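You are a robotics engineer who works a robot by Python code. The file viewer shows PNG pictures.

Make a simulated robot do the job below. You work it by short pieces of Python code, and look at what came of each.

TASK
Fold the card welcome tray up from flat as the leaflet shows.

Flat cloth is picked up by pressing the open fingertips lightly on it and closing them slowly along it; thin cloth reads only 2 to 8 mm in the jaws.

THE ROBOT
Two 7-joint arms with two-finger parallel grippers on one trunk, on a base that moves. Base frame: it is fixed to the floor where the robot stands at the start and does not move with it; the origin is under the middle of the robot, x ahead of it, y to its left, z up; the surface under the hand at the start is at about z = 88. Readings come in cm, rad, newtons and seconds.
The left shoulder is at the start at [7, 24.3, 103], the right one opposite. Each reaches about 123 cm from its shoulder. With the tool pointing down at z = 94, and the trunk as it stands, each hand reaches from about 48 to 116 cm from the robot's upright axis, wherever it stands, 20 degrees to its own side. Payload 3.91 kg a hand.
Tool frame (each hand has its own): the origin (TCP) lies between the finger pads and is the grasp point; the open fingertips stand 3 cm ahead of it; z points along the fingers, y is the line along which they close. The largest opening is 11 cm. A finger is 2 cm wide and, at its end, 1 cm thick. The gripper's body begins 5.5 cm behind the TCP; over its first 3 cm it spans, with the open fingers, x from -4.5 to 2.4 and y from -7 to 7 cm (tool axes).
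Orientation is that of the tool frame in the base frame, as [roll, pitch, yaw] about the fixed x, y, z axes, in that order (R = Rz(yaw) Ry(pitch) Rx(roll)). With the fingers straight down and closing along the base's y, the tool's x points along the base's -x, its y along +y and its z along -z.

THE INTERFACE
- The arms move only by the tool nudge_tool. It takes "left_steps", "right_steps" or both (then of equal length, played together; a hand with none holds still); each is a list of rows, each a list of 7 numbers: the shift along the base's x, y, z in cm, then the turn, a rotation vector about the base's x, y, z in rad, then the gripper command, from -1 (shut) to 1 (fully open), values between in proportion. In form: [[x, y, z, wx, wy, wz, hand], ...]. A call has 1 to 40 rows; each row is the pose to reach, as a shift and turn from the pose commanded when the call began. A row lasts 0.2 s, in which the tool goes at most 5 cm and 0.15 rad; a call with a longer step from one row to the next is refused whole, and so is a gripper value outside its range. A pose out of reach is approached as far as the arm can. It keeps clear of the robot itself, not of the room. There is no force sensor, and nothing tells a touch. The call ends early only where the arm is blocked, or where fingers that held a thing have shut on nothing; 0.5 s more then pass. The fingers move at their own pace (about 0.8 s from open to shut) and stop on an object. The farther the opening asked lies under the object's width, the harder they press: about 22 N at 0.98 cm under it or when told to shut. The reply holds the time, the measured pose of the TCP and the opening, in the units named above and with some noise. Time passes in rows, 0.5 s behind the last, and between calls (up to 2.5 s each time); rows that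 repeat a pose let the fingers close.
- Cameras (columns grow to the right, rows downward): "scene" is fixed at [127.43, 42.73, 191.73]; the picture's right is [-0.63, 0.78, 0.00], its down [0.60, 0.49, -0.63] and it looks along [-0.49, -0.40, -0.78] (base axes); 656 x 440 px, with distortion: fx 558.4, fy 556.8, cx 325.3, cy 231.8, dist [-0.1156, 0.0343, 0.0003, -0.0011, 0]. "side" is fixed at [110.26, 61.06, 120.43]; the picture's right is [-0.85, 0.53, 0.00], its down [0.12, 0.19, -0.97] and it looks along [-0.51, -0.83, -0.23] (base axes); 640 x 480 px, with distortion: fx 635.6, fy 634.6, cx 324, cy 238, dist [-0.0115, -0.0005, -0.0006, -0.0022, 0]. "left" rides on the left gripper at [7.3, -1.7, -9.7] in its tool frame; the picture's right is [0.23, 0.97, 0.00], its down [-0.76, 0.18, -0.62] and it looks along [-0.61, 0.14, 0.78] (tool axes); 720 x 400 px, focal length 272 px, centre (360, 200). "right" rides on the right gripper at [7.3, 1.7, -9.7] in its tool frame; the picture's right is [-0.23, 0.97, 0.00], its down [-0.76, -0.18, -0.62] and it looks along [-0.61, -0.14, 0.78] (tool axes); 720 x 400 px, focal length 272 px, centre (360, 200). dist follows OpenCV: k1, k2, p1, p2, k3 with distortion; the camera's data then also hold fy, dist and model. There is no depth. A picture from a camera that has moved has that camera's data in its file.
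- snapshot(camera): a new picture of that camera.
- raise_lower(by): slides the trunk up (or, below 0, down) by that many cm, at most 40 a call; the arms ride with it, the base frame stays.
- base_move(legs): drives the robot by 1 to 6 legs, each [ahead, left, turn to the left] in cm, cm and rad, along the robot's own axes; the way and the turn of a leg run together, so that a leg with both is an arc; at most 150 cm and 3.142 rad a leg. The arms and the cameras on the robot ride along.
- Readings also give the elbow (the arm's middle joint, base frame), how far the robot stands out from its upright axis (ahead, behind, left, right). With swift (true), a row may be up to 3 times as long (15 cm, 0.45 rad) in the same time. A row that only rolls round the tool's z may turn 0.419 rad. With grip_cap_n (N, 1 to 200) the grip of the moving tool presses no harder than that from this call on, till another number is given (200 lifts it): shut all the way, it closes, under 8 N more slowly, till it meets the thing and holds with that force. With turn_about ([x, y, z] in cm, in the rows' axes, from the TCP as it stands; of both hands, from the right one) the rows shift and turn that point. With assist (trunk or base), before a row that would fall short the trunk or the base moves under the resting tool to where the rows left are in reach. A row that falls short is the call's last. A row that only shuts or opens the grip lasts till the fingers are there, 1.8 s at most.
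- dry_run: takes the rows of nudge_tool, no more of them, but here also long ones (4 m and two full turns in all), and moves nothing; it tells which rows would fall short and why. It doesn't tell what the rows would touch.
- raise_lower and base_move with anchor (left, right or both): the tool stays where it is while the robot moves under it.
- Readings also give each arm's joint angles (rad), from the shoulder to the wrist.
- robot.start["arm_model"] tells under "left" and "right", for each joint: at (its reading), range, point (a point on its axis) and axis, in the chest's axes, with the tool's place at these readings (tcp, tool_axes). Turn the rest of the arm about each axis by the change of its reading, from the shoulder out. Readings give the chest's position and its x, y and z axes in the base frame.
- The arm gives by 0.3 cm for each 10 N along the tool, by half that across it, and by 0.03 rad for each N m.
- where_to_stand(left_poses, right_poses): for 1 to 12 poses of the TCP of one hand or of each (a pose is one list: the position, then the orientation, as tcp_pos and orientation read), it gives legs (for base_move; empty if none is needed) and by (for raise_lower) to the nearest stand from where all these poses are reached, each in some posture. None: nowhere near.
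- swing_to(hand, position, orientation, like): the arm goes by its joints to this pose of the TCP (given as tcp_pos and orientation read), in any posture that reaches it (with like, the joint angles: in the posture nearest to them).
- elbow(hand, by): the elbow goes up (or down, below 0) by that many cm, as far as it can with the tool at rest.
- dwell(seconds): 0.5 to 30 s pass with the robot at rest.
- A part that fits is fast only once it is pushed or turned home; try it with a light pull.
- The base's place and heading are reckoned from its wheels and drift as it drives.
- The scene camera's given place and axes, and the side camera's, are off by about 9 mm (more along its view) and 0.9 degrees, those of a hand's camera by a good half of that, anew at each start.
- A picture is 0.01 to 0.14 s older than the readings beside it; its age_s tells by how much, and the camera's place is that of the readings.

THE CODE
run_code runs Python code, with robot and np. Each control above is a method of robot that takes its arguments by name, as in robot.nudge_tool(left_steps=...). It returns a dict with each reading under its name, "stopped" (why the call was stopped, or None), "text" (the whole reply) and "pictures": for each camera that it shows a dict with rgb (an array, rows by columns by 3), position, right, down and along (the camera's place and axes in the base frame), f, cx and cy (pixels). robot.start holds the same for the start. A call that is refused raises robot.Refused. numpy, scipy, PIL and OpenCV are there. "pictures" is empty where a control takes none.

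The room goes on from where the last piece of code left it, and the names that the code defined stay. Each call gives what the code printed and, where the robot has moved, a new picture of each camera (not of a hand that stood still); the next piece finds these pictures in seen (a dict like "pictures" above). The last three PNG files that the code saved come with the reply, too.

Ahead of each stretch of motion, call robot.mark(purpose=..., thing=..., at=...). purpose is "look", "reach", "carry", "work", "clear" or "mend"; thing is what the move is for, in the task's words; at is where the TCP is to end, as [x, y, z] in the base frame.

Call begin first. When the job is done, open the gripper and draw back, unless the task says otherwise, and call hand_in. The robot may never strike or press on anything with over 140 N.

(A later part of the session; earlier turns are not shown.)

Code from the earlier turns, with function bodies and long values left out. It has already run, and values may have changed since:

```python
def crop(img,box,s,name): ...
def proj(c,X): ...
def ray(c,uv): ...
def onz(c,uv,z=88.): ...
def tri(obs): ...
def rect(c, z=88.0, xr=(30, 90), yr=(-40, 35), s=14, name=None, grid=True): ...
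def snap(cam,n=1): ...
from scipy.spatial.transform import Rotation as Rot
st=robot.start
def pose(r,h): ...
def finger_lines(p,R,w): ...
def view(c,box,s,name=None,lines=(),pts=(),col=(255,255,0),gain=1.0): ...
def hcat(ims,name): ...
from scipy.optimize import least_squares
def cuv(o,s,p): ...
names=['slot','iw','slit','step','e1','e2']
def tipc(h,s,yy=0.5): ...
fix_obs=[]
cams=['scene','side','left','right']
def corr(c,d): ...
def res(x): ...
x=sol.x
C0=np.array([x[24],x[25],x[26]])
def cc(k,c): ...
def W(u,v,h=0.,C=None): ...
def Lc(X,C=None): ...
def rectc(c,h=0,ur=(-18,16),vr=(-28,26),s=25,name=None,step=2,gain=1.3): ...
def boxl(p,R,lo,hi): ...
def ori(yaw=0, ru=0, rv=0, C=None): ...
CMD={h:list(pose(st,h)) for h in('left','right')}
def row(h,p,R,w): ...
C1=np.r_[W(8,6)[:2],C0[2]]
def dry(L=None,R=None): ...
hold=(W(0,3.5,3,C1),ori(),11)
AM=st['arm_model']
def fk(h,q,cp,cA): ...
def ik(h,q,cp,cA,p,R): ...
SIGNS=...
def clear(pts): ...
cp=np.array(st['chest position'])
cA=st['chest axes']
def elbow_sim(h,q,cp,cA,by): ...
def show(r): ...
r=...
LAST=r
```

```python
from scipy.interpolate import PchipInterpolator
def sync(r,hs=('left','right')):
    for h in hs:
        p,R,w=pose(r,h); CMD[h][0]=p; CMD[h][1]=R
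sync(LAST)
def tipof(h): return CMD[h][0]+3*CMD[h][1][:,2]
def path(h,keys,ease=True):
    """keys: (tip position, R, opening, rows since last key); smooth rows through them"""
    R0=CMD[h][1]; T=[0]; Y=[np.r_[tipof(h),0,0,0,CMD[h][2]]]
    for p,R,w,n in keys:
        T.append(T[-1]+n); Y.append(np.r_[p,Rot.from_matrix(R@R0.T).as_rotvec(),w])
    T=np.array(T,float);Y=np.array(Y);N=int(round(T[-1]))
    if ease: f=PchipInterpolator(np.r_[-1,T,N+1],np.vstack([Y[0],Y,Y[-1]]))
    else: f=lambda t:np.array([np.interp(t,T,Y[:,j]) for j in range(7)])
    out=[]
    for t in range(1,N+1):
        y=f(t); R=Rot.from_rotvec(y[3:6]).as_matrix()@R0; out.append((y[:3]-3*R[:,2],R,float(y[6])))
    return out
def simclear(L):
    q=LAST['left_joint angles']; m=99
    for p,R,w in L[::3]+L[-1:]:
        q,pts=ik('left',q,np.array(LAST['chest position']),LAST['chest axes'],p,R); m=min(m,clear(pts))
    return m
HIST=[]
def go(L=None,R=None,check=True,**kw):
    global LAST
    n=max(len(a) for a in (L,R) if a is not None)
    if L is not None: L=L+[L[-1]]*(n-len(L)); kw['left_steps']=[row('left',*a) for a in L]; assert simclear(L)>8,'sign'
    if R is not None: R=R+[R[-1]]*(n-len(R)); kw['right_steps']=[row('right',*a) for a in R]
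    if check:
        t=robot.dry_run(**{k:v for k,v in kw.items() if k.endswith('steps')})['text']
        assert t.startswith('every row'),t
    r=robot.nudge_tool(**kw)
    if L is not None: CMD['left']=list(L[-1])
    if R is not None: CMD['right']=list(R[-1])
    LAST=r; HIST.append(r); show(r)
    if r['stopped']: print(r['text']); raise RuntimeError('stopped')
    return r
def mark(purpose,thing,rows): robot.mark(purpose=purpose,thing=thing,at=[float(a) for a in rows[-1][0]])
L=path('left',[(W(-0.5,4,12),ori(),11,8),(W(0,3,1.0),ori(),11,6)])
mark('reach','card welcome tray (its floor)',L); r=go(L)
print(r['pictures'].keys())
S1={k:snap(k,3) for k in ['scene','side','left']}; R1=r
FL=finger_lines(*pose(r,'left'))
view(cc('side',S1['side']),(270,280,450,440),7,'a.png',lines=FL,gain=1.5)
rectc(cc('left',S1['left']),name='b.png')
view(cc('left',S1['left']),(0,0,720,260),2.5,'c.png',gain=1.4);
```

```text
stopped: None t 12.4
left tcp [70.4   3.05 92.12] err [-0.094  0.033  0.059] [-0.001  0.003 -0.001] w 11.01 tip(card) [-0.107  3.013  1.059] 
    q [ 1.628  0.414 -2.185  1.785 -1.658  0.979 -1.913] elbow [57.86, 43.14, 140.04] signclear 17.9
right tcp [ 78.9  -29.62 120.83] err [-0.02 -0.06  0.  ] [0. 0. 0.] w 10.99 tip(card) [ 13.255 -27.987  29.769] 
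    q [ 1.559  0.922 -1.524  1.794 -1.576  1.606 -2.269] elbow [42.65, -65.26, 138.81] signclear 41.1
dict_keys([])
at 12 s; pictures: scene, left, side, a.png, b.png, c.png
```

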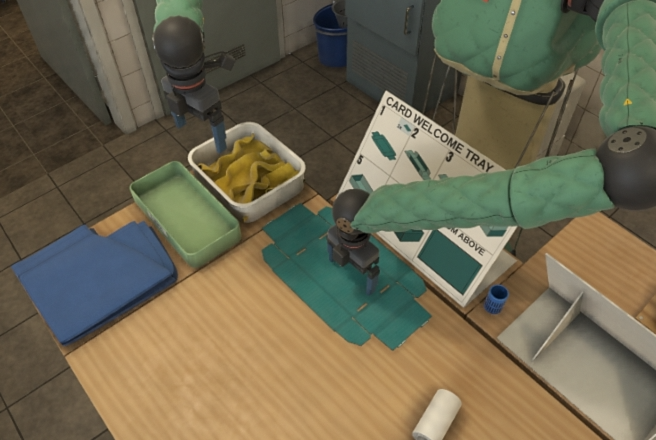

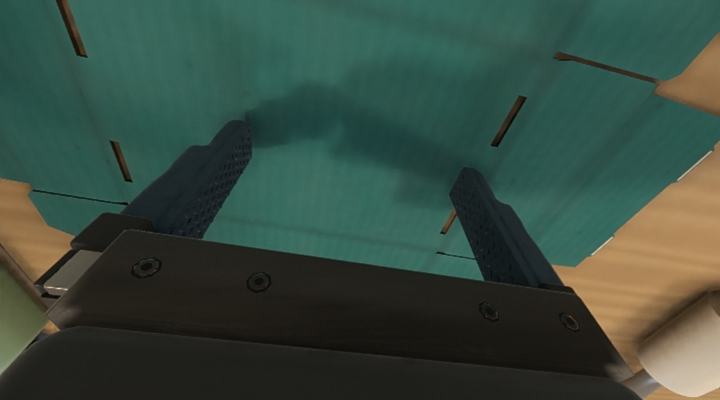

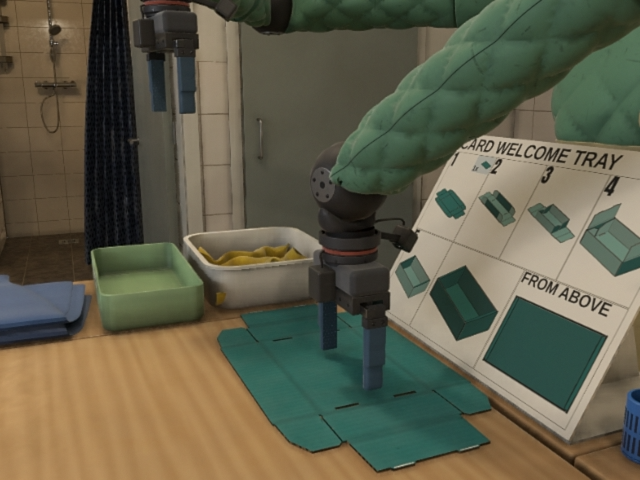

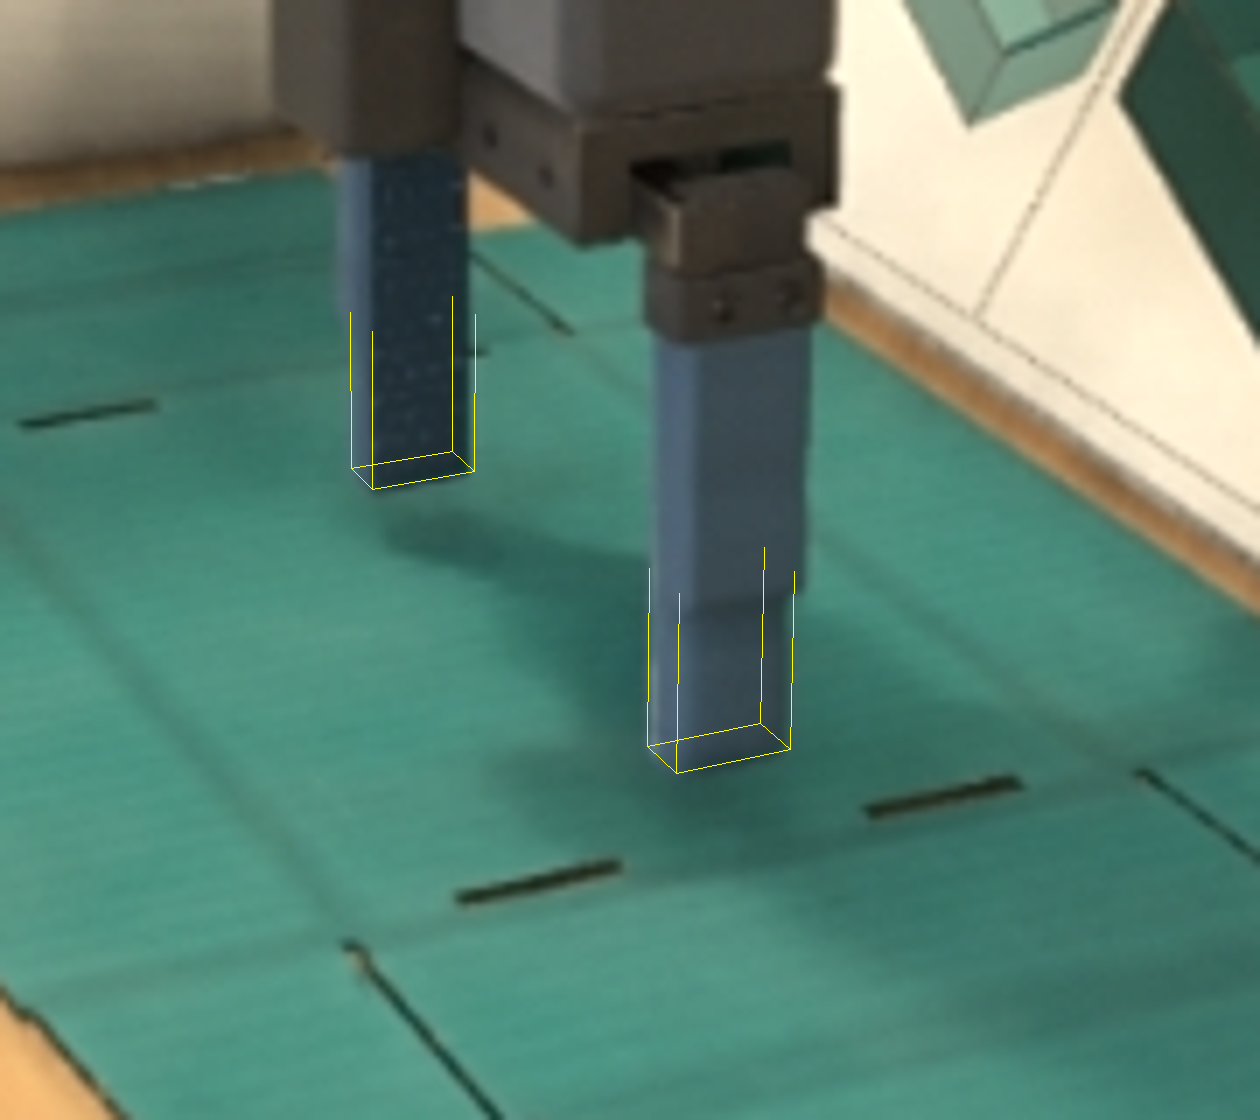

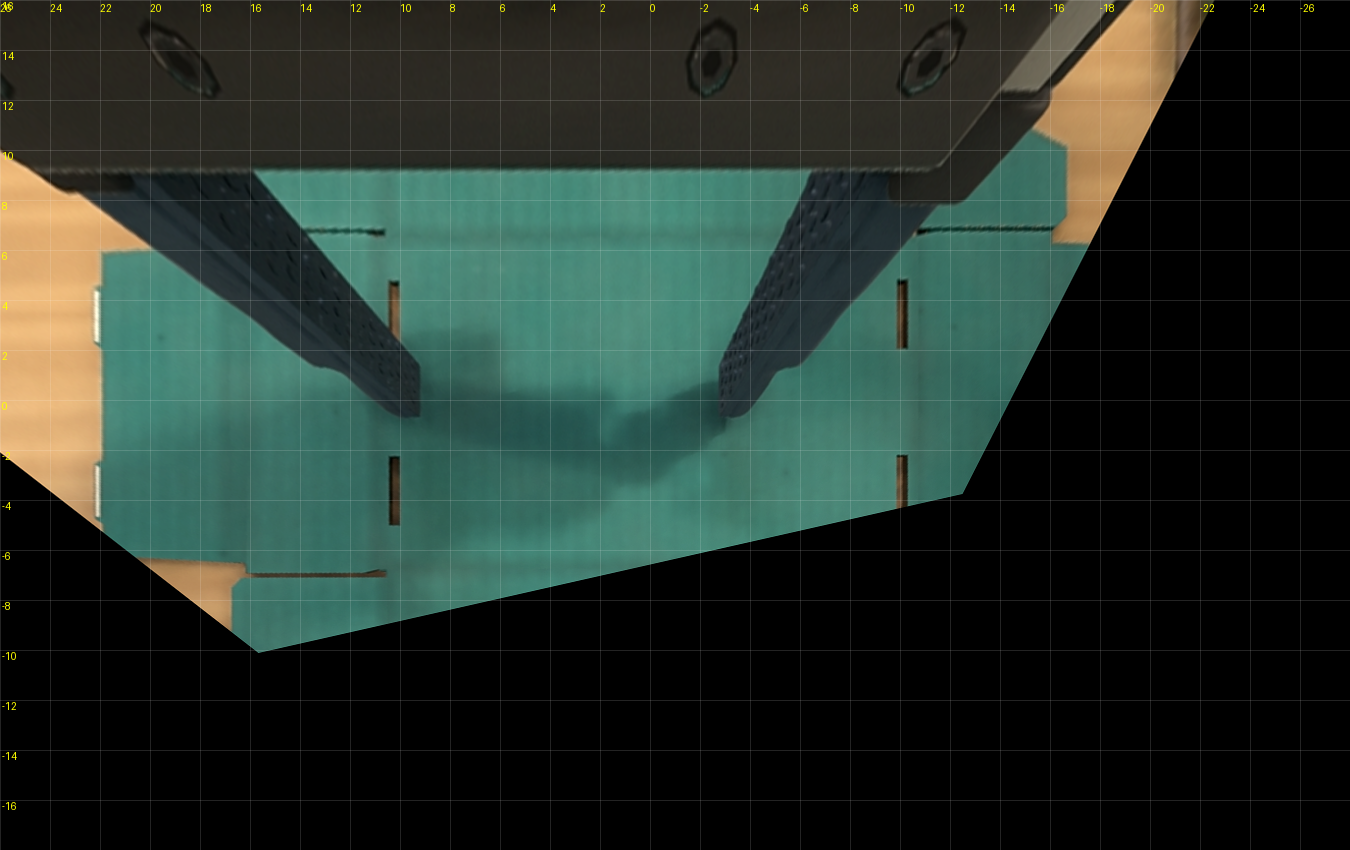

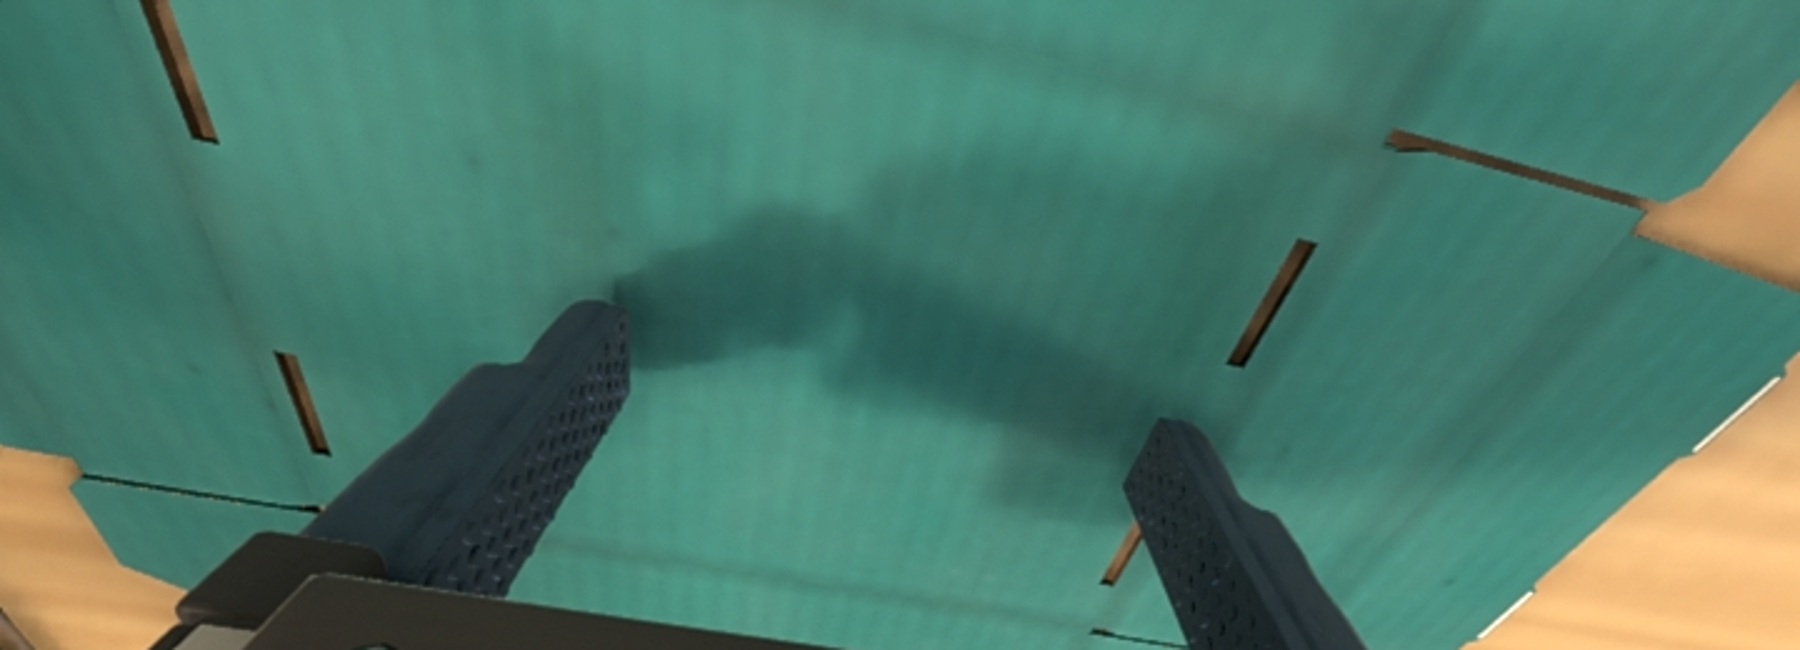

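```python
L=path('left',[(W(0.1,3,-0.3),ori(),11,4)])
mark('reach','card welcome tray (press on its floor)',L); r=go(L)
```

```text
stopped: None t 13.4
left tcp [70.55  2.97 91.25] err [-0.043 -0.032  0.489] [-0.001  0.001 -0.001] w 11.0 tip(card) [0.059 2.957 0.189] 
    q [ 1.616  0.408 -2.187  1.772 -1.667  0.972 -1.913] elbow [57.98, 43.1, 138.78] signclear 17.5
right tcp [ 78.89 -29.53 120.95] err [-0.03  0.03  0.12] [0. 0. 0.] w 10.99 tip(card) [ 13.231 -27.9    29.889] 
    q [ 1.559  0.922 -1.524  1.794 -1.578  1.604 -2.269] elbow [42.53, -64.72, 138.89] signclear 41.1
at 13 s; pictures: scene, left, side
```

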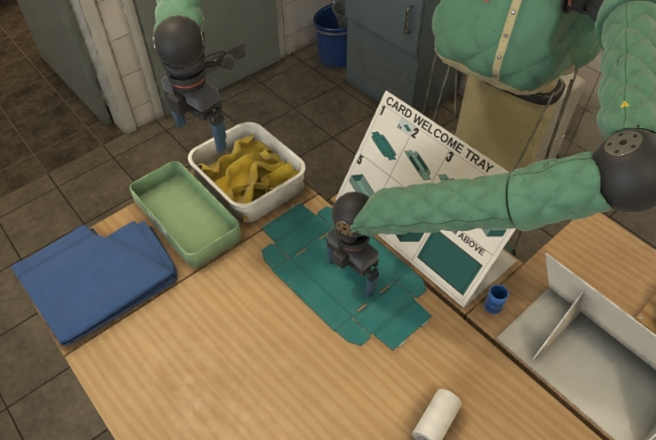

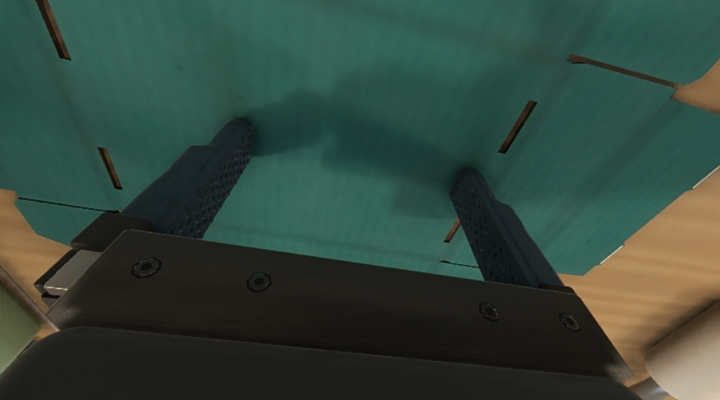

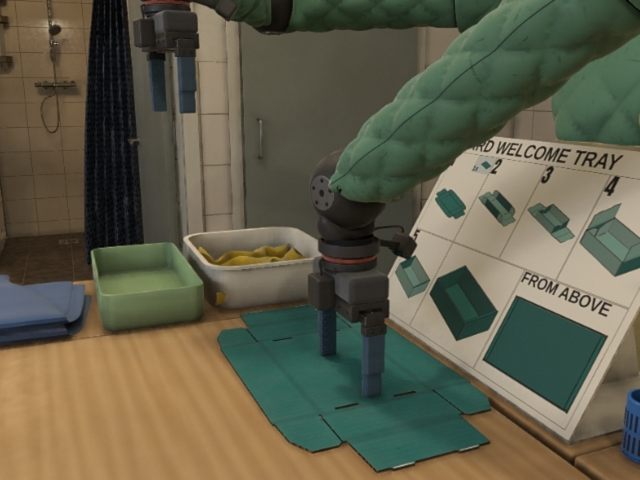

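```python
ZT=88.22
CARD=C1.copy()
L=path('left',[(W(0.3,3.15,-0.2,C0),ori(),11,2),(W(0,3,-0.2),ori(),11,14),(W(0,3,-0.45),ori(),11,2)])
R=path('right',[(W(7,-12,13),ori(-65,15,1),9,11),(W(7.9,-8.3,1.5),ori(-90,20,1.5),9,9)])
mark('carry','card welcome tray (slide it clear of the leaflet and tubs)',L); r=go(L,R)
S2={k:snap(k,3) for k in cams}; R2=r
rectc(cc('side',S2['side']),h=-0.16,name='a.png');rectc(cc('left',S2['left']),h=-0.1,name='b.png');rectc(cc('right',S2['right']),h=-0.1,name='c.png');
```

```text
Traceback (most recent call last):
  File "code14", line 6, in <module>
    mark('carry','card welcome tray (slide it clear of the leaflet and tubs)',L); r=go(L,R)
                                                                                    ~~^^^^^
  File "code12", line 34, in go
    r=robot.nudge_tool(**kw)
Refused: row 6 steps farther than a row can; nothing moved
at 13 s; pictures: scene, side
```

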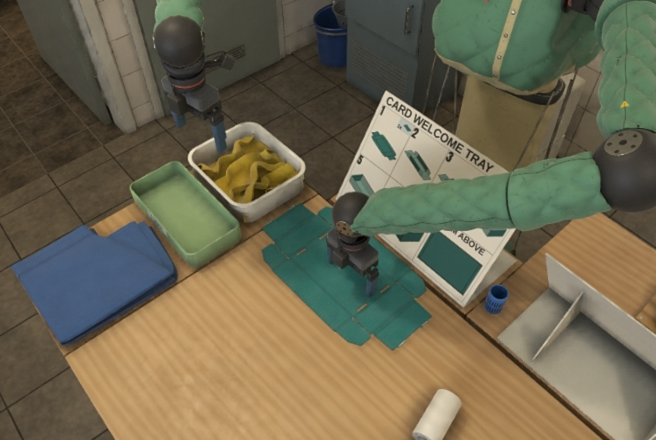

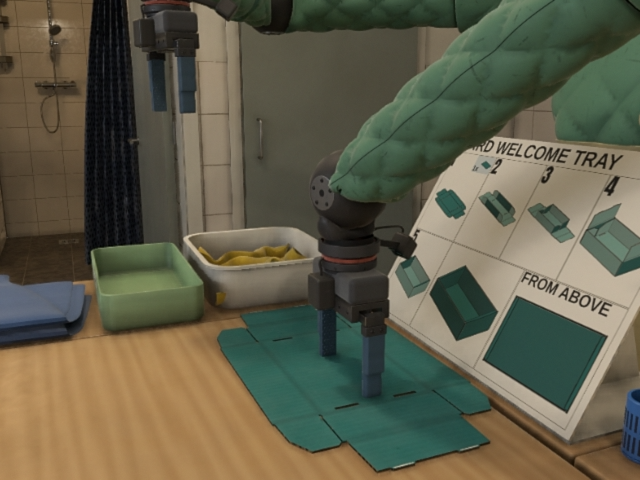

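```python
def maxstep(h,rows):
    A=[CMD[h]]+rows
    return max(np.linalg.norm(b[0]-a[0]) for a,b in zip(A,A[1:])),max(Rot.from_matrix(b[1]@a[1].T).magnitude() for a,b in zip(A,A[1:]))
R=path('right',[(W(7,-13,13),ori(-62,15,1),9,13),(W(7.9,-8.3,1.5),ori(-90,20,1.5),9,9)]); print(maxstep('right',R))
mark('carry','card welcome tray (slide it clear of the leaflet and tubs)',L); r=go(L,R)
S2={k:snap(k,3) for k in cams}; R2=r
rectc(cc('side',S2['side']),h=-0.16,name='a.png');rectc(cc('left',S2['left']),h=-0.1,name='b.png');rectc(cc('right',S2['right']),h=-0.1,name='c.png');
```

```text
(np.float64(2.7348332954415744), 0.1308967615537444)
stopped: None t 18.8
left tcp [79.13  7.75 91.25] err [-0.182  0.015  0.48 ] [-0.001  0.005 -0.001] w 11.0 tip(card) [-0.197  2.983  0.03 ] 
    q [ 1.602  0.436 -2.162  1.593 -1.559  0.99  -2.15 ] elbow [57.23, 44.27, 138.5] signclear 16.7
right tcp [85.3  -5.57 92.65] err [-0.029  0.088  0.112] [ 0.001 -0.003 -0.   ] w 9.08 tip(card) [ 7.865 -8.214  1.613] 
    q [ 1.199  0.55  -1.529  1.468 -1.679  1.087 -0.548] elbow [51.77, -49.32, 121.63] signclear 31.5
at 19 s; pictures: scene, right, left, side, a.png, b.png, c.png
```

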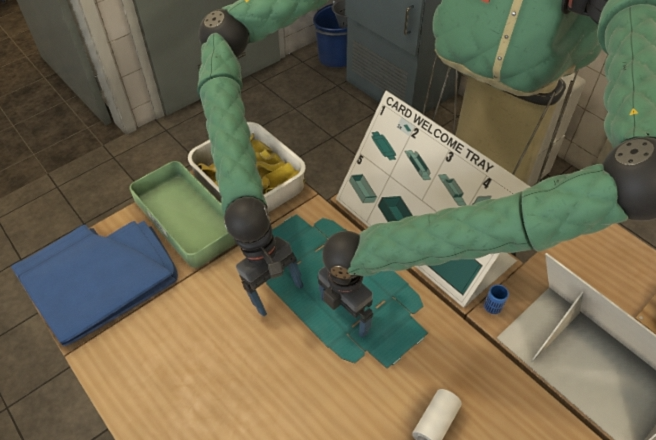

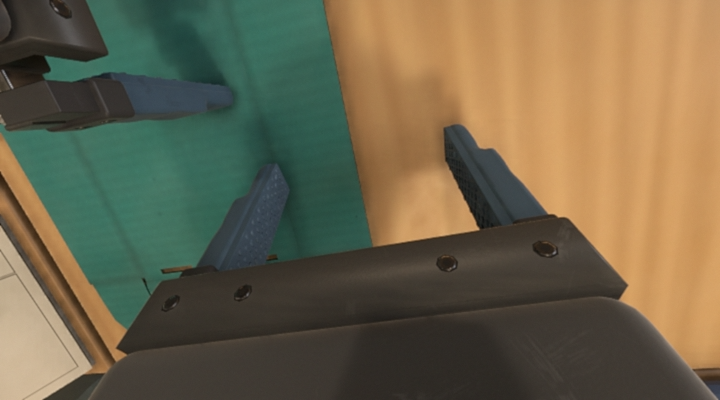

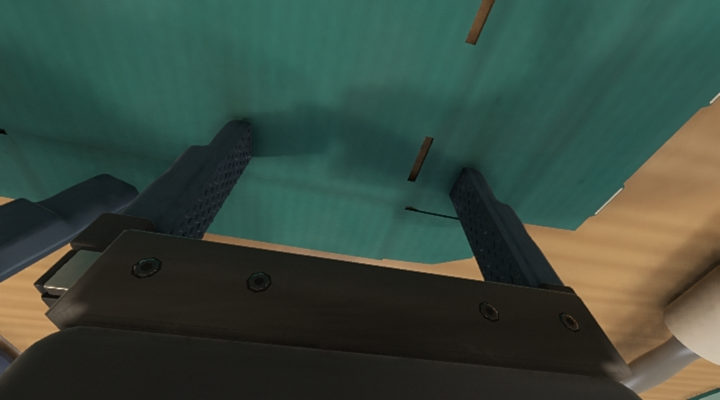

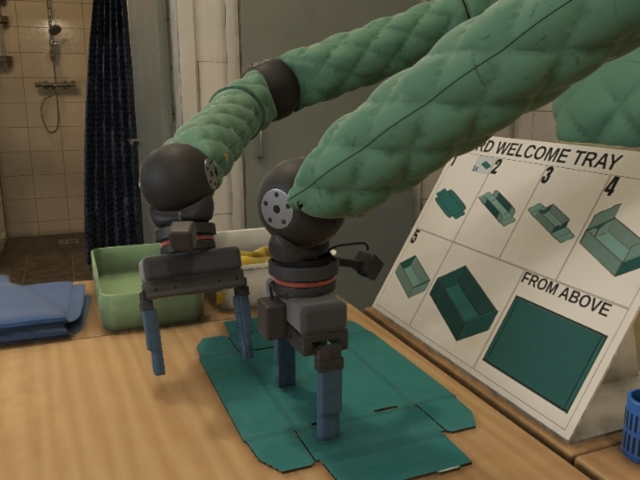

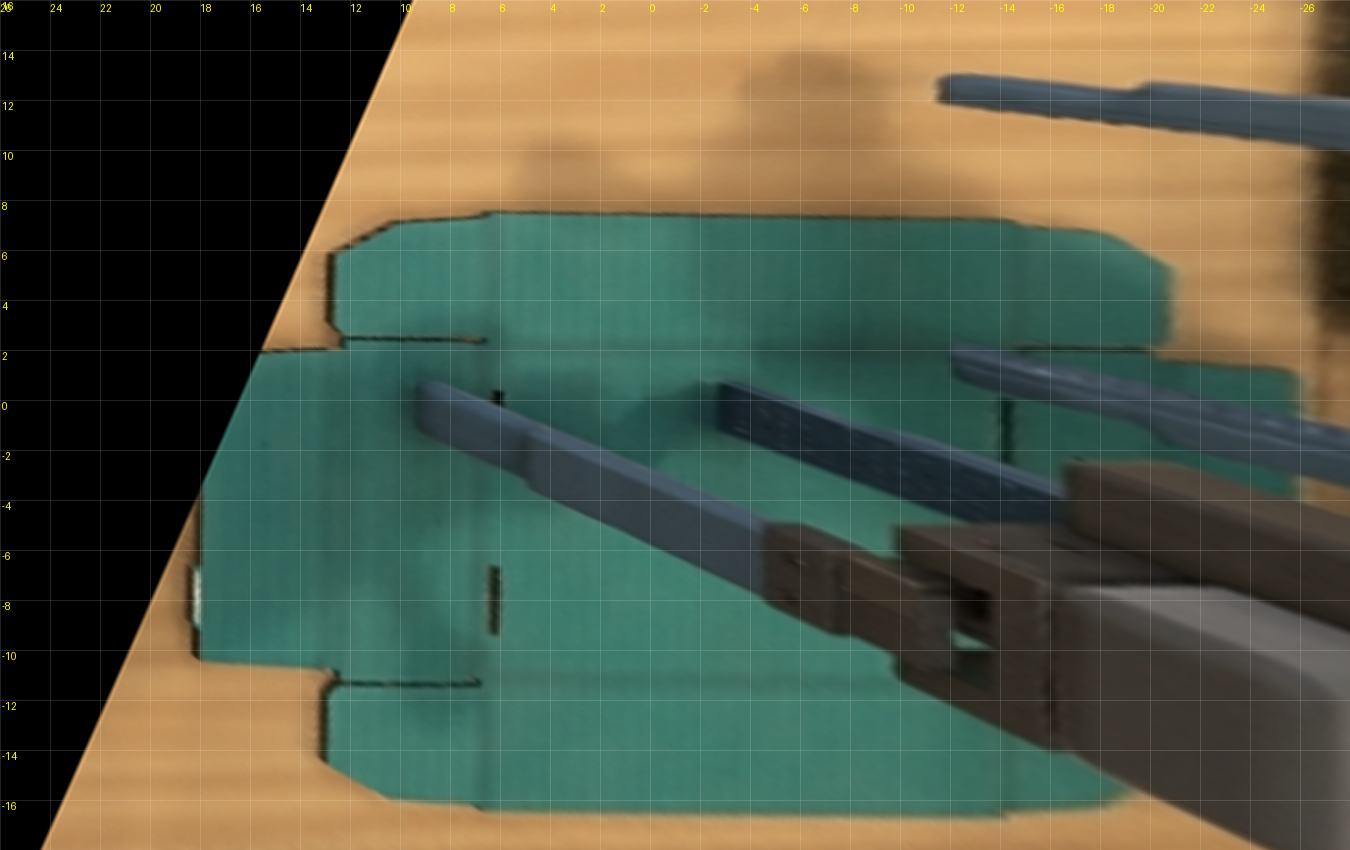

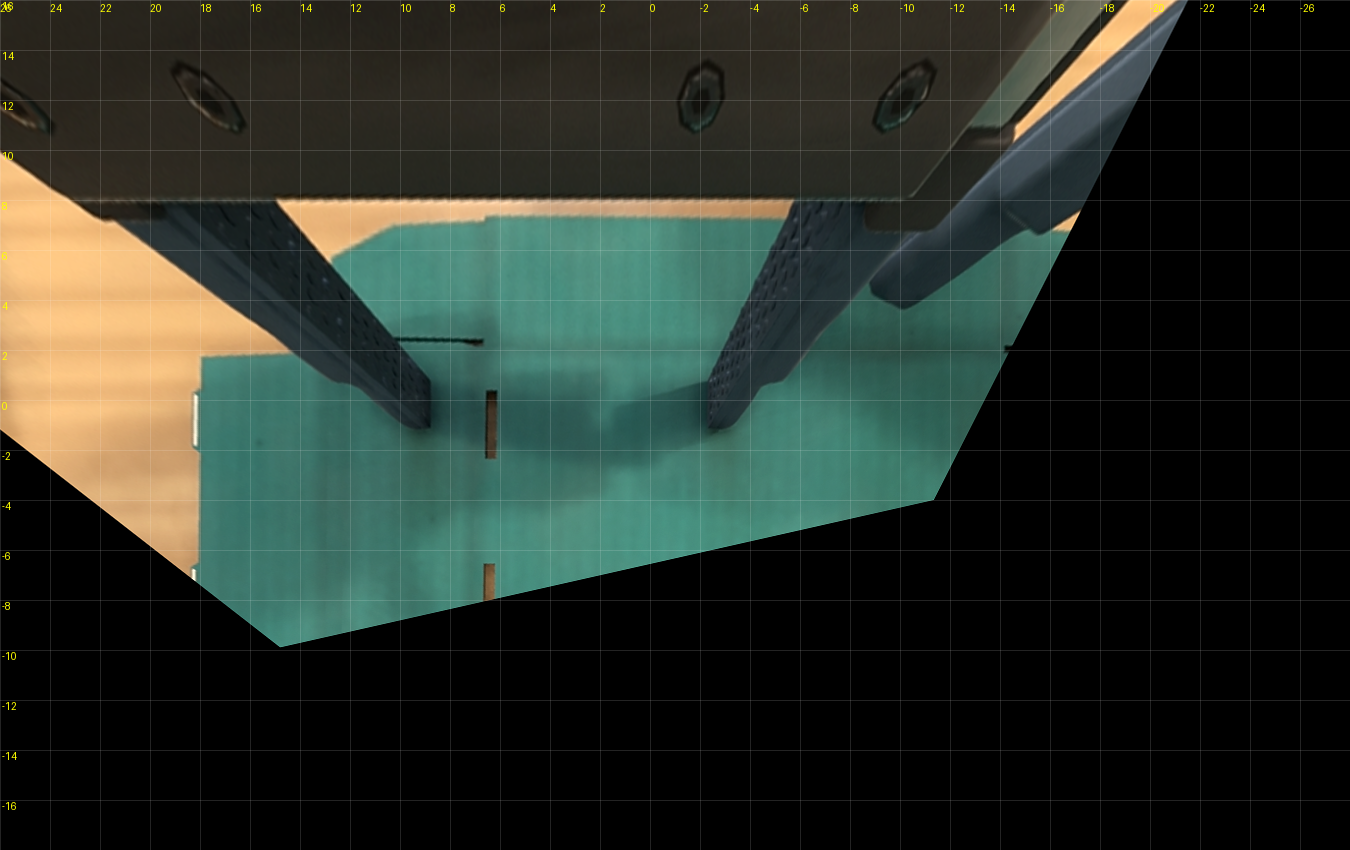

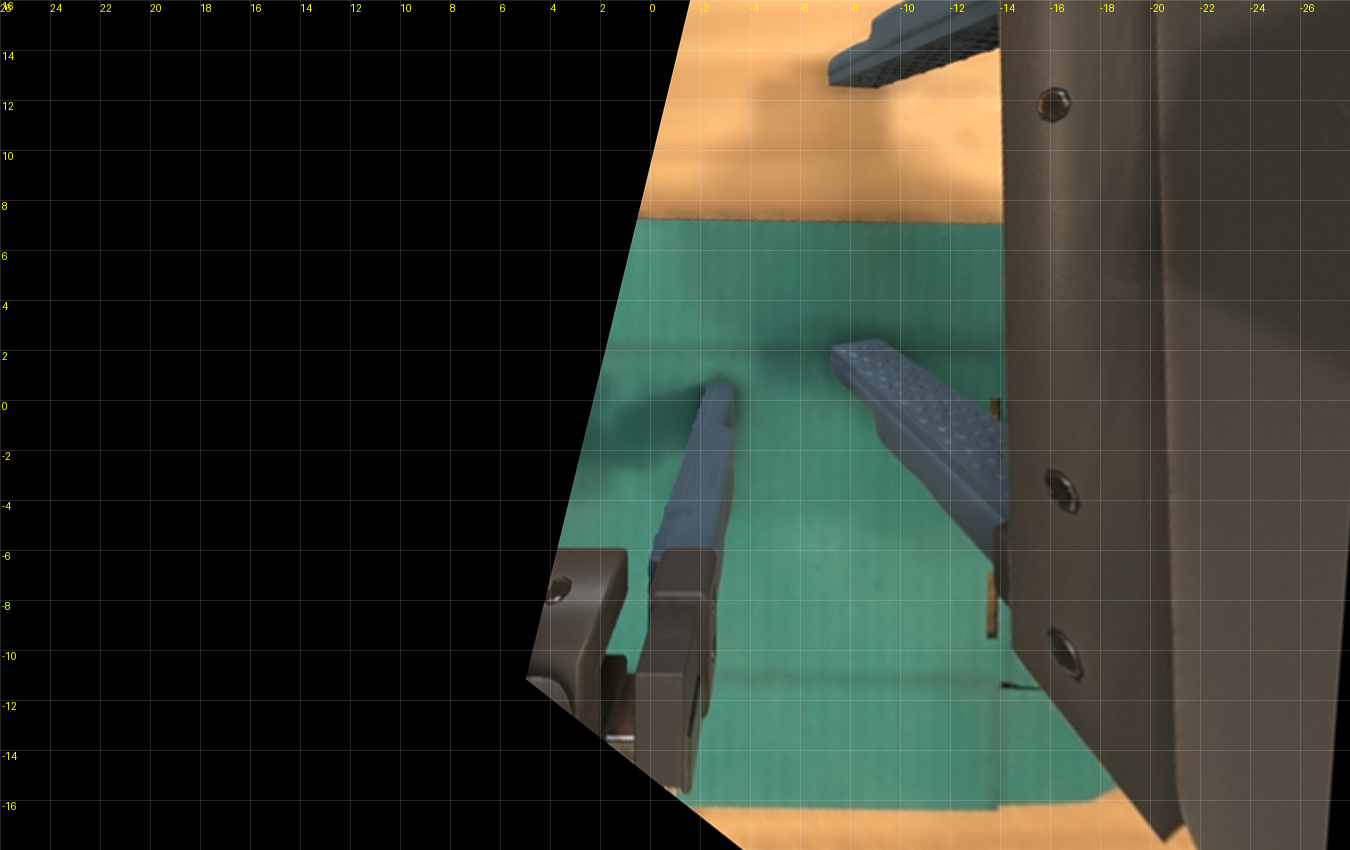

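```python
def back(k,S,px,z,C):
    X=W(16-px[1]/25,26-px[0]/25,0,C); X[2]=z; return proj(cc(k,S[k]),X)[0]
obs2=[]
for n,sx,sy,px in [('slot',-1,1,(395,491)),('slot',1,-1,(902,314)),('slit',-1,1,(385,571)),('slit',1,1,(385,232)),('slit',1,-1,(914,232)),('iw',1,1,(101,253)),('e1',1,-1,(1067,147))]:
    obs2.append((0,'left',S1['left'],n,sx,sy,back('left',S1,px,88.061,C0)))
for k,z,l in [('left',88.12,[('slot',1,1,(491,425)),('slit',1,1,(483,341)),('iw',1,1,(202,357)),('step',1,1,(486,216)),('e2',1,1,(393,226))]),
  ('right',88.12,[('step',-1,-1,(997,809)),('e2',-1,-1,(1089,800)),('slot',-1,-1,(991,604)),('step',1,-1,(1004,224))]),
  ('side',88.06,[('slot',-1,1,(494,601)),('slit',-1,1,(481,683)),('slit',1,1,(486,341)),('iw',-1,1,(201,660)),('step',1,1,(487,214)),('step',-1,1,(480,809)),('step',-1,-1,(1005,817))])]:
    for n,sx,sy,px in l: obs2.append((1,k,S2[k],n,sx,sy,back(k,S2,px,z,C1)))
p,Rr,w=pose(R1,'left')
for s,o in((-1,(-4,2)),(1,(0,-3))):
    X=p+Rr@[0,s*6,3]; fix_obs.append(('side',S1['side'],X,proj(cc('side',S1['side']),X)[0]+np.array(o)/7,0.5))
def res2(y):
    x=y[:40]; r=list(res(x)); D={k:x[6*i:6*i+6] for i,k in enumerate(cams)}; dims=dict(zip(names,x[28:].reshape(-1,2)))
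    for j,k,c,n,sx,sy,uv in obs2:
        C=x[24:27] if j==0 else y[40:]; X=W(sx*dims[n][0],sy*dims[n][1],0,C); X[2]=x[27]
        r+=list((proj(corr(c,D[k]),X)[0]-uv)/(0.5 if k=='side' else 1.0))
    r.append((x[27]-88.23)/0.03); return np.array(r)
s2=least_squares(res2,np.r_[x,W(-4.5,-3.8)[:2],-0.16],loss='soft_l1'); y=s2.x
print(y[:24].reshape(4,6),y[24:28],dict(zip(names,y[28:40].reshape(-1,2))),y[40:],np.sqrt(np.mean(s2.fun**2)))
CAL={k:y[6*i:6*i+6] for i,k in enumerate(cams)}; CARD=y[40:].copy(); ZT=88.22
rectc(cc('scene',S2['scene']),name='a.png');rectc(cc('left',S2['left']),ur=(-4,14),vr=(6,24),s=60,step=1,name='b.png',gain=1.7);rectc(cc('right',S2['right']),ur=(-20,20),vr=(8,-18),name='c.png');
```

```text
[[ 0.201  0.513 -1.251 -0.003 -0.007 -0.002]
 [ 0.345 -0.474  0.763  0.003  0.001  0.002]
 [ 0.219 -0.041  0.287 -0.004 -0.005  0.002]
 [-0.084 -0.006 -0.567  0.002  0.004  0.   ]] [70.07   0.153 -0.152 88.164] {'slot': array([ 3.515, 10.151]), 'iw': array([ 6.025, 21.793]), 'slit': array([ 6.806, 10.556]), 'step': array([11.885, 10.504]), 'e1': array([10.118, 16.667]), 'e2': array([11.445, 14.22 ])} [73.769  1.775 -0.166] 0.8077226024958761
Traceback (most recent call last):
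  File "code16", line 23, in <module>
    rectc(cc('scene',S2['scene']),name='a.png');rectc(cc('left',S2['left']),ur=(-4,14),vr=(6,24),s=60,step=1,name='b.png',gain=1.7);rectc(cc('right',S2['right']),ur=(-20,20),vr=(8,-18),name='c.png');
                                                                                                                                    ~~~~~^^^^^^^^^^^^^^^^^^^^^^^^^^^^^^^^^^^^^^^^^^^^^^^^^^^^^^^^^^^^^
  File "code6", line 15, in rectc
    im=cv2.remap(np.clip(c['rgb']*gain,0,255).astype(np.uint8),uv[:,0].reshape(U.shape),uv[:,1].reshape(U.shape),cv2.INTER_CUBIC)
cv2.error: OpenCV(4.12.0) /io/opencv/modules/imgproc/src/imgwarp.cpp:1703: error: (-215:Assertion failed) !_map1.empty() in function 'remap'
at 19 s; pictures: a.png, b.png
```

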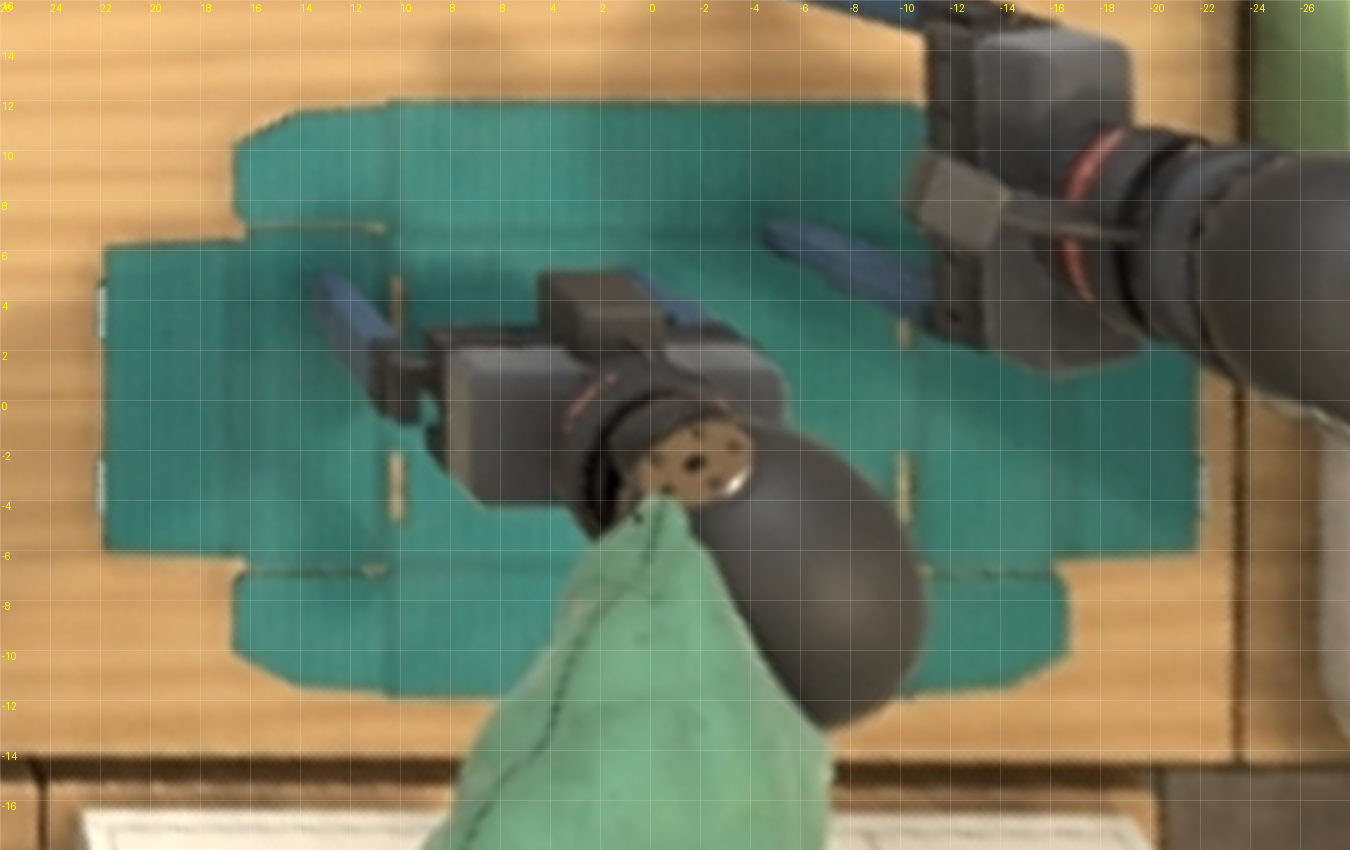

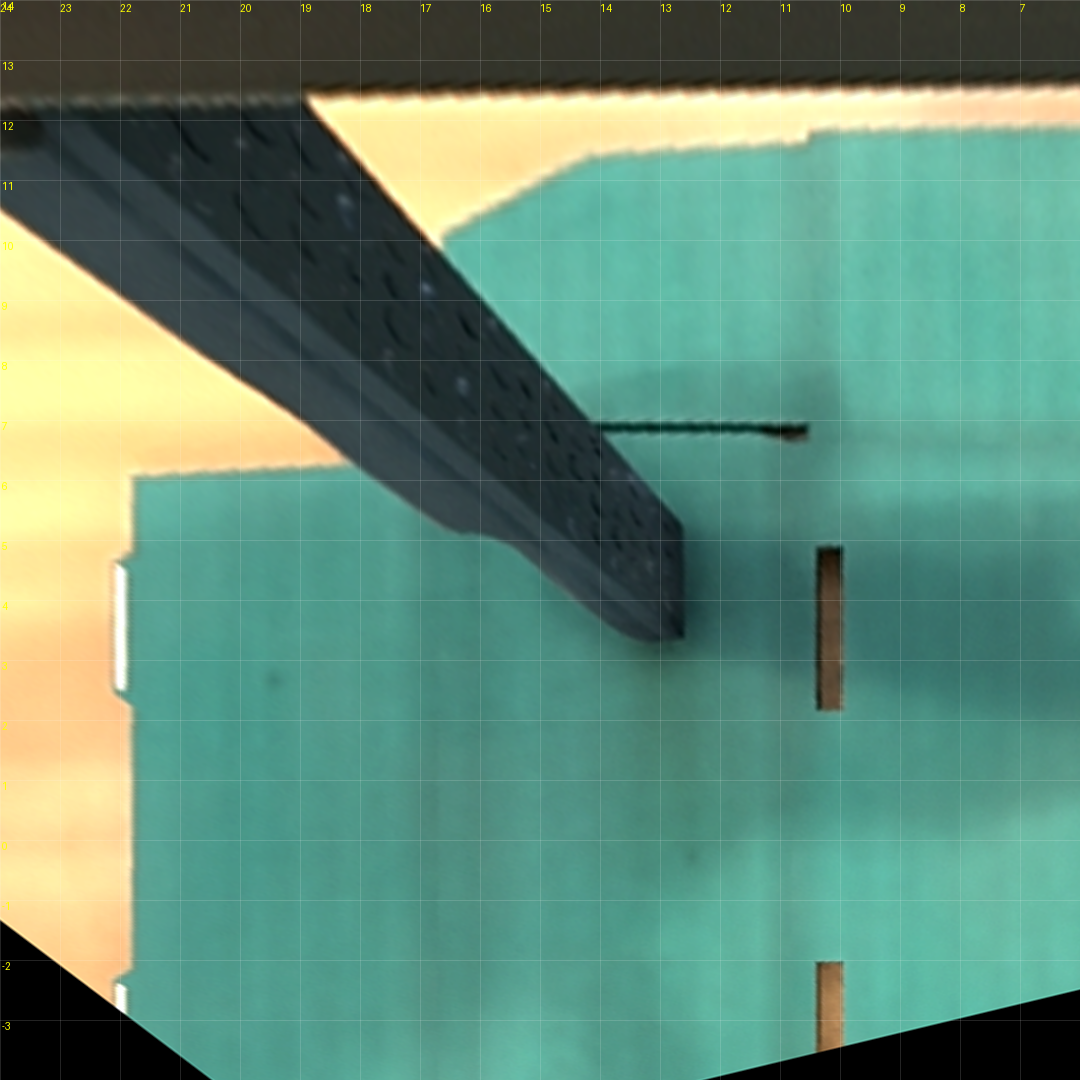

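```python
t=Lc(tipof('left'))
L=path('left',[(W(t[0]-0.15,t[1],0.5),ori(),11,2),(W(0.3,3.2,0.6),ori(),11,5),(W(0.1,3,-0.45),ori(),11,3)])
RF=ori(-90,20,1.5)
R=path('right',[(W(7.9,-8.3,1.0),RF,9,6),(W(7.74,-8.3,0.15),RF,9,4)])
mark('reach','far long wall of the tray',R); r=go(L,R)
def look(ks=('scene','side','left','right'),n=2):
    global K
    K={k:cc(k,snap(k,n)) for k in ks}; return K
look()
FL=finger_lines(*pose(r,'right'))
view(K['side'],(170,330,290,420),10,'a.png',gain=1.5)
rectc(K['right'],ur=(0,16),vr=(-16,2),s=50,step=1,name='b.png');
```

```text
stopped: None t 21.1
left tcp [74.2   4.82 91.34] err [-0.163  0.103  0.57 ] [-0.001 -0.001  0.001] w 11.01 tip(card) [-0.075  3.073  0.12 ] 
    q [ 1.614  0.417 -2.18   1.698 -1.623  0.974 -2.018] elbow [57.55, 43.17, 139.35] signclear 17.1
right tcp [79.73 -8.54 91.46] err [-0.212  0.173  0.272] [ 0.001 -0.003  0.003] w 9.08 tip(card) [ 7.506 -8.162  0.423] 
    q [ 1.166  0.648 -1.543  1.614 -1.733  1.059 -0.48 ] elbow [48.76, -53.86, 121.22] signclear 32.9
at 21 s; pictures: scene, right, left, side, a.png, b.png
```

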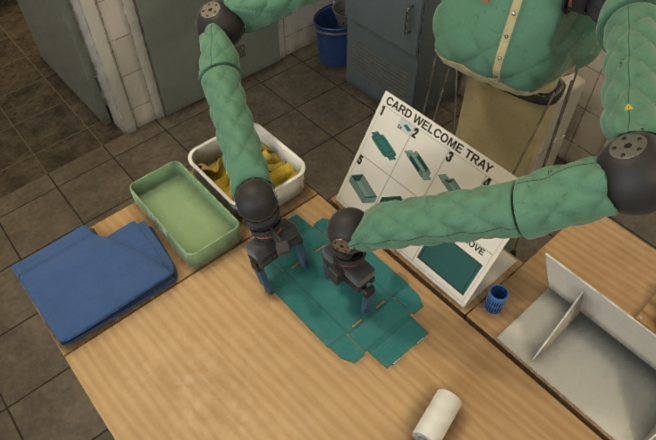

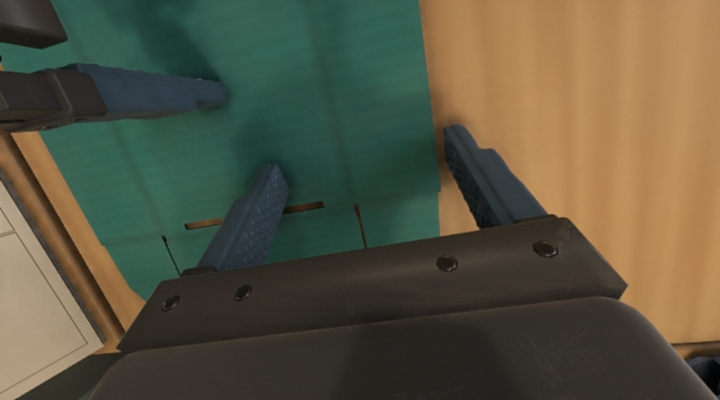

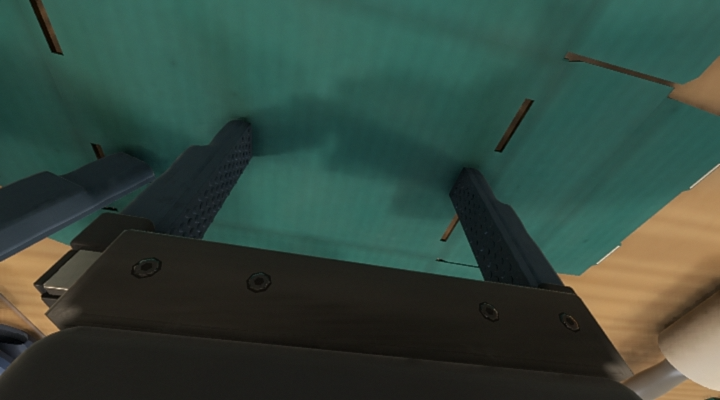

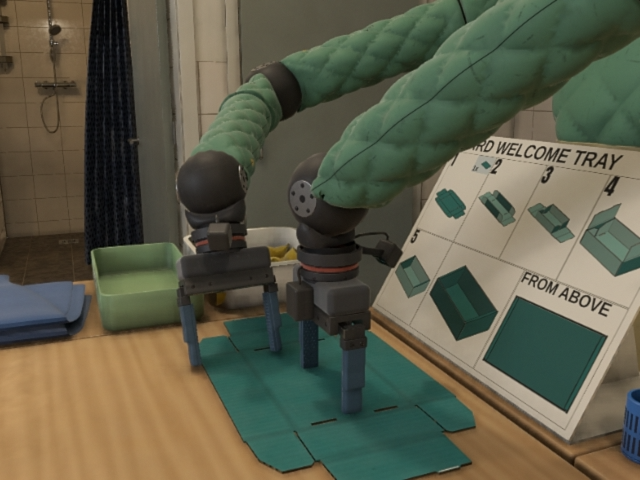

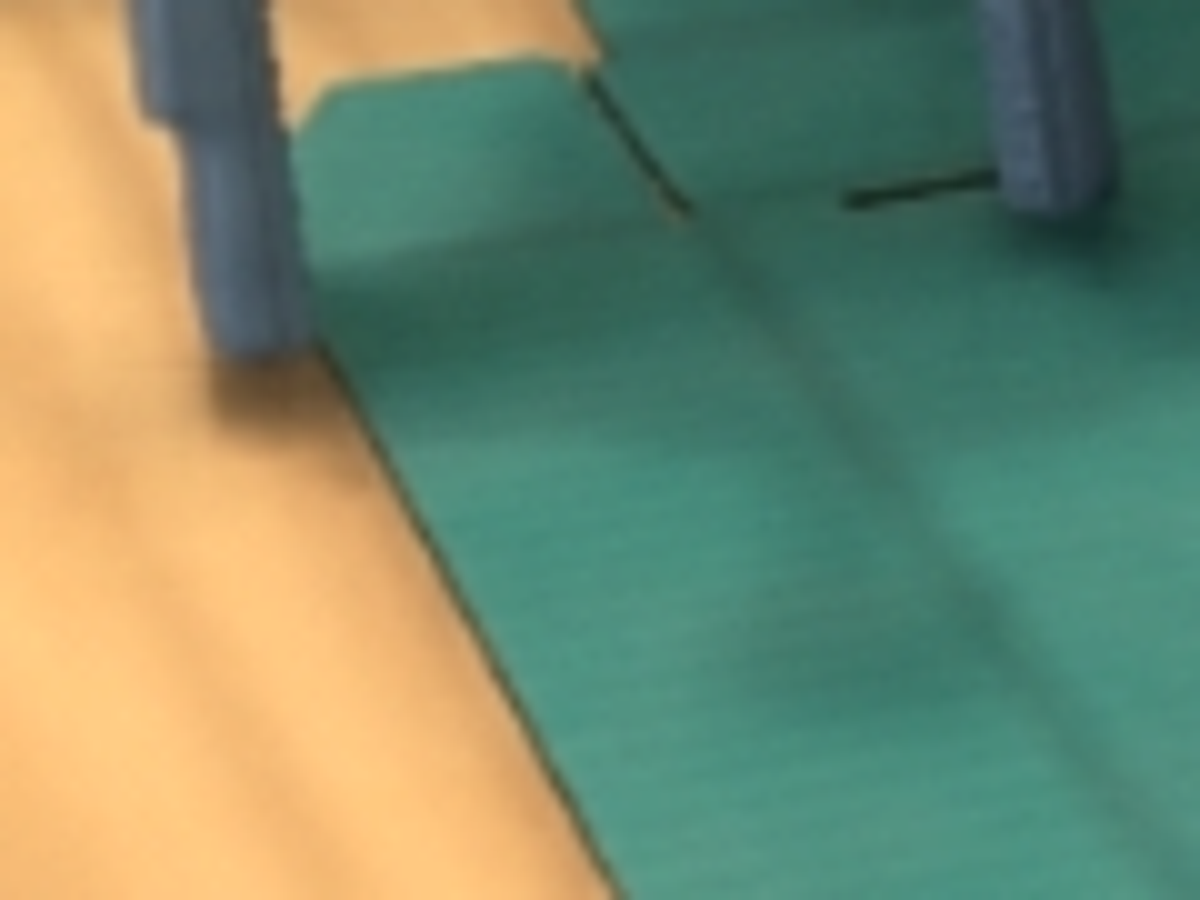

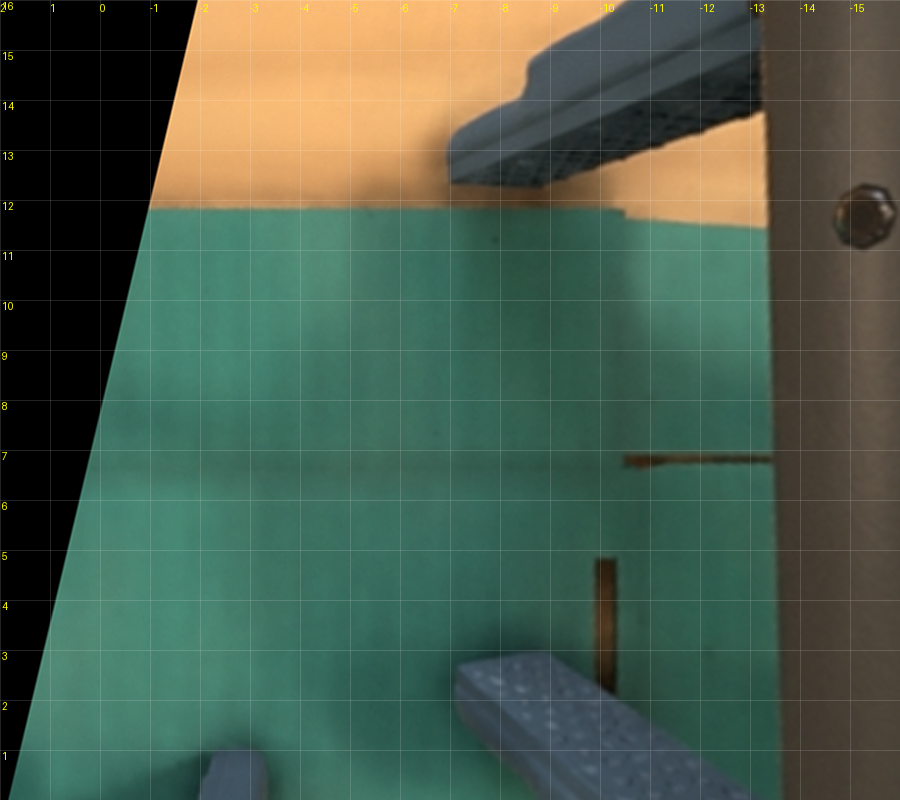

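```python
R=path('right',[(W(7.0,-8.3,0.2),RF,9,4)])
mark('work','far long wall of the tray (catch its edge)',R); r=go(R=R,grip_cap_n=6)
look(('side','right'))
view(K['side'],(170,330,290,420),8,'a.png',gain=1.5)
rectc(K['right'],ur=(0,16),vr=(-16,2),s=50,step=1,name='b.png');
```

```text
stopped: None t 22.4
left tcp [74.2   4.77 91.34] err [-0.163  0.053  0.57 ] [-0.     0.001 -0.001] w 11.01 tip(card) [-0.072  3.024  0.12 ] 
    q [ 1.614  0.417 -2.18   1.698 -1.621  0.976 -2.019] elbow [57.55, 43.17, 139.35] signclear 17.1
right tcp [79.13 -8.47 91.43] err [-0.082  0.121  0.192] [ 0.    -0.003  0.003] w 9.16 tip(card) [ 6.905 -8.192  0.393] 
    q [ 1.164  0.654 -1.545  1.632 -1.742  1.058 -0.466] elbow [48.6, -53.98, 121.37] signclear 32.6
at 22 s; pictures: scene, right, side, a.png, b.png
```

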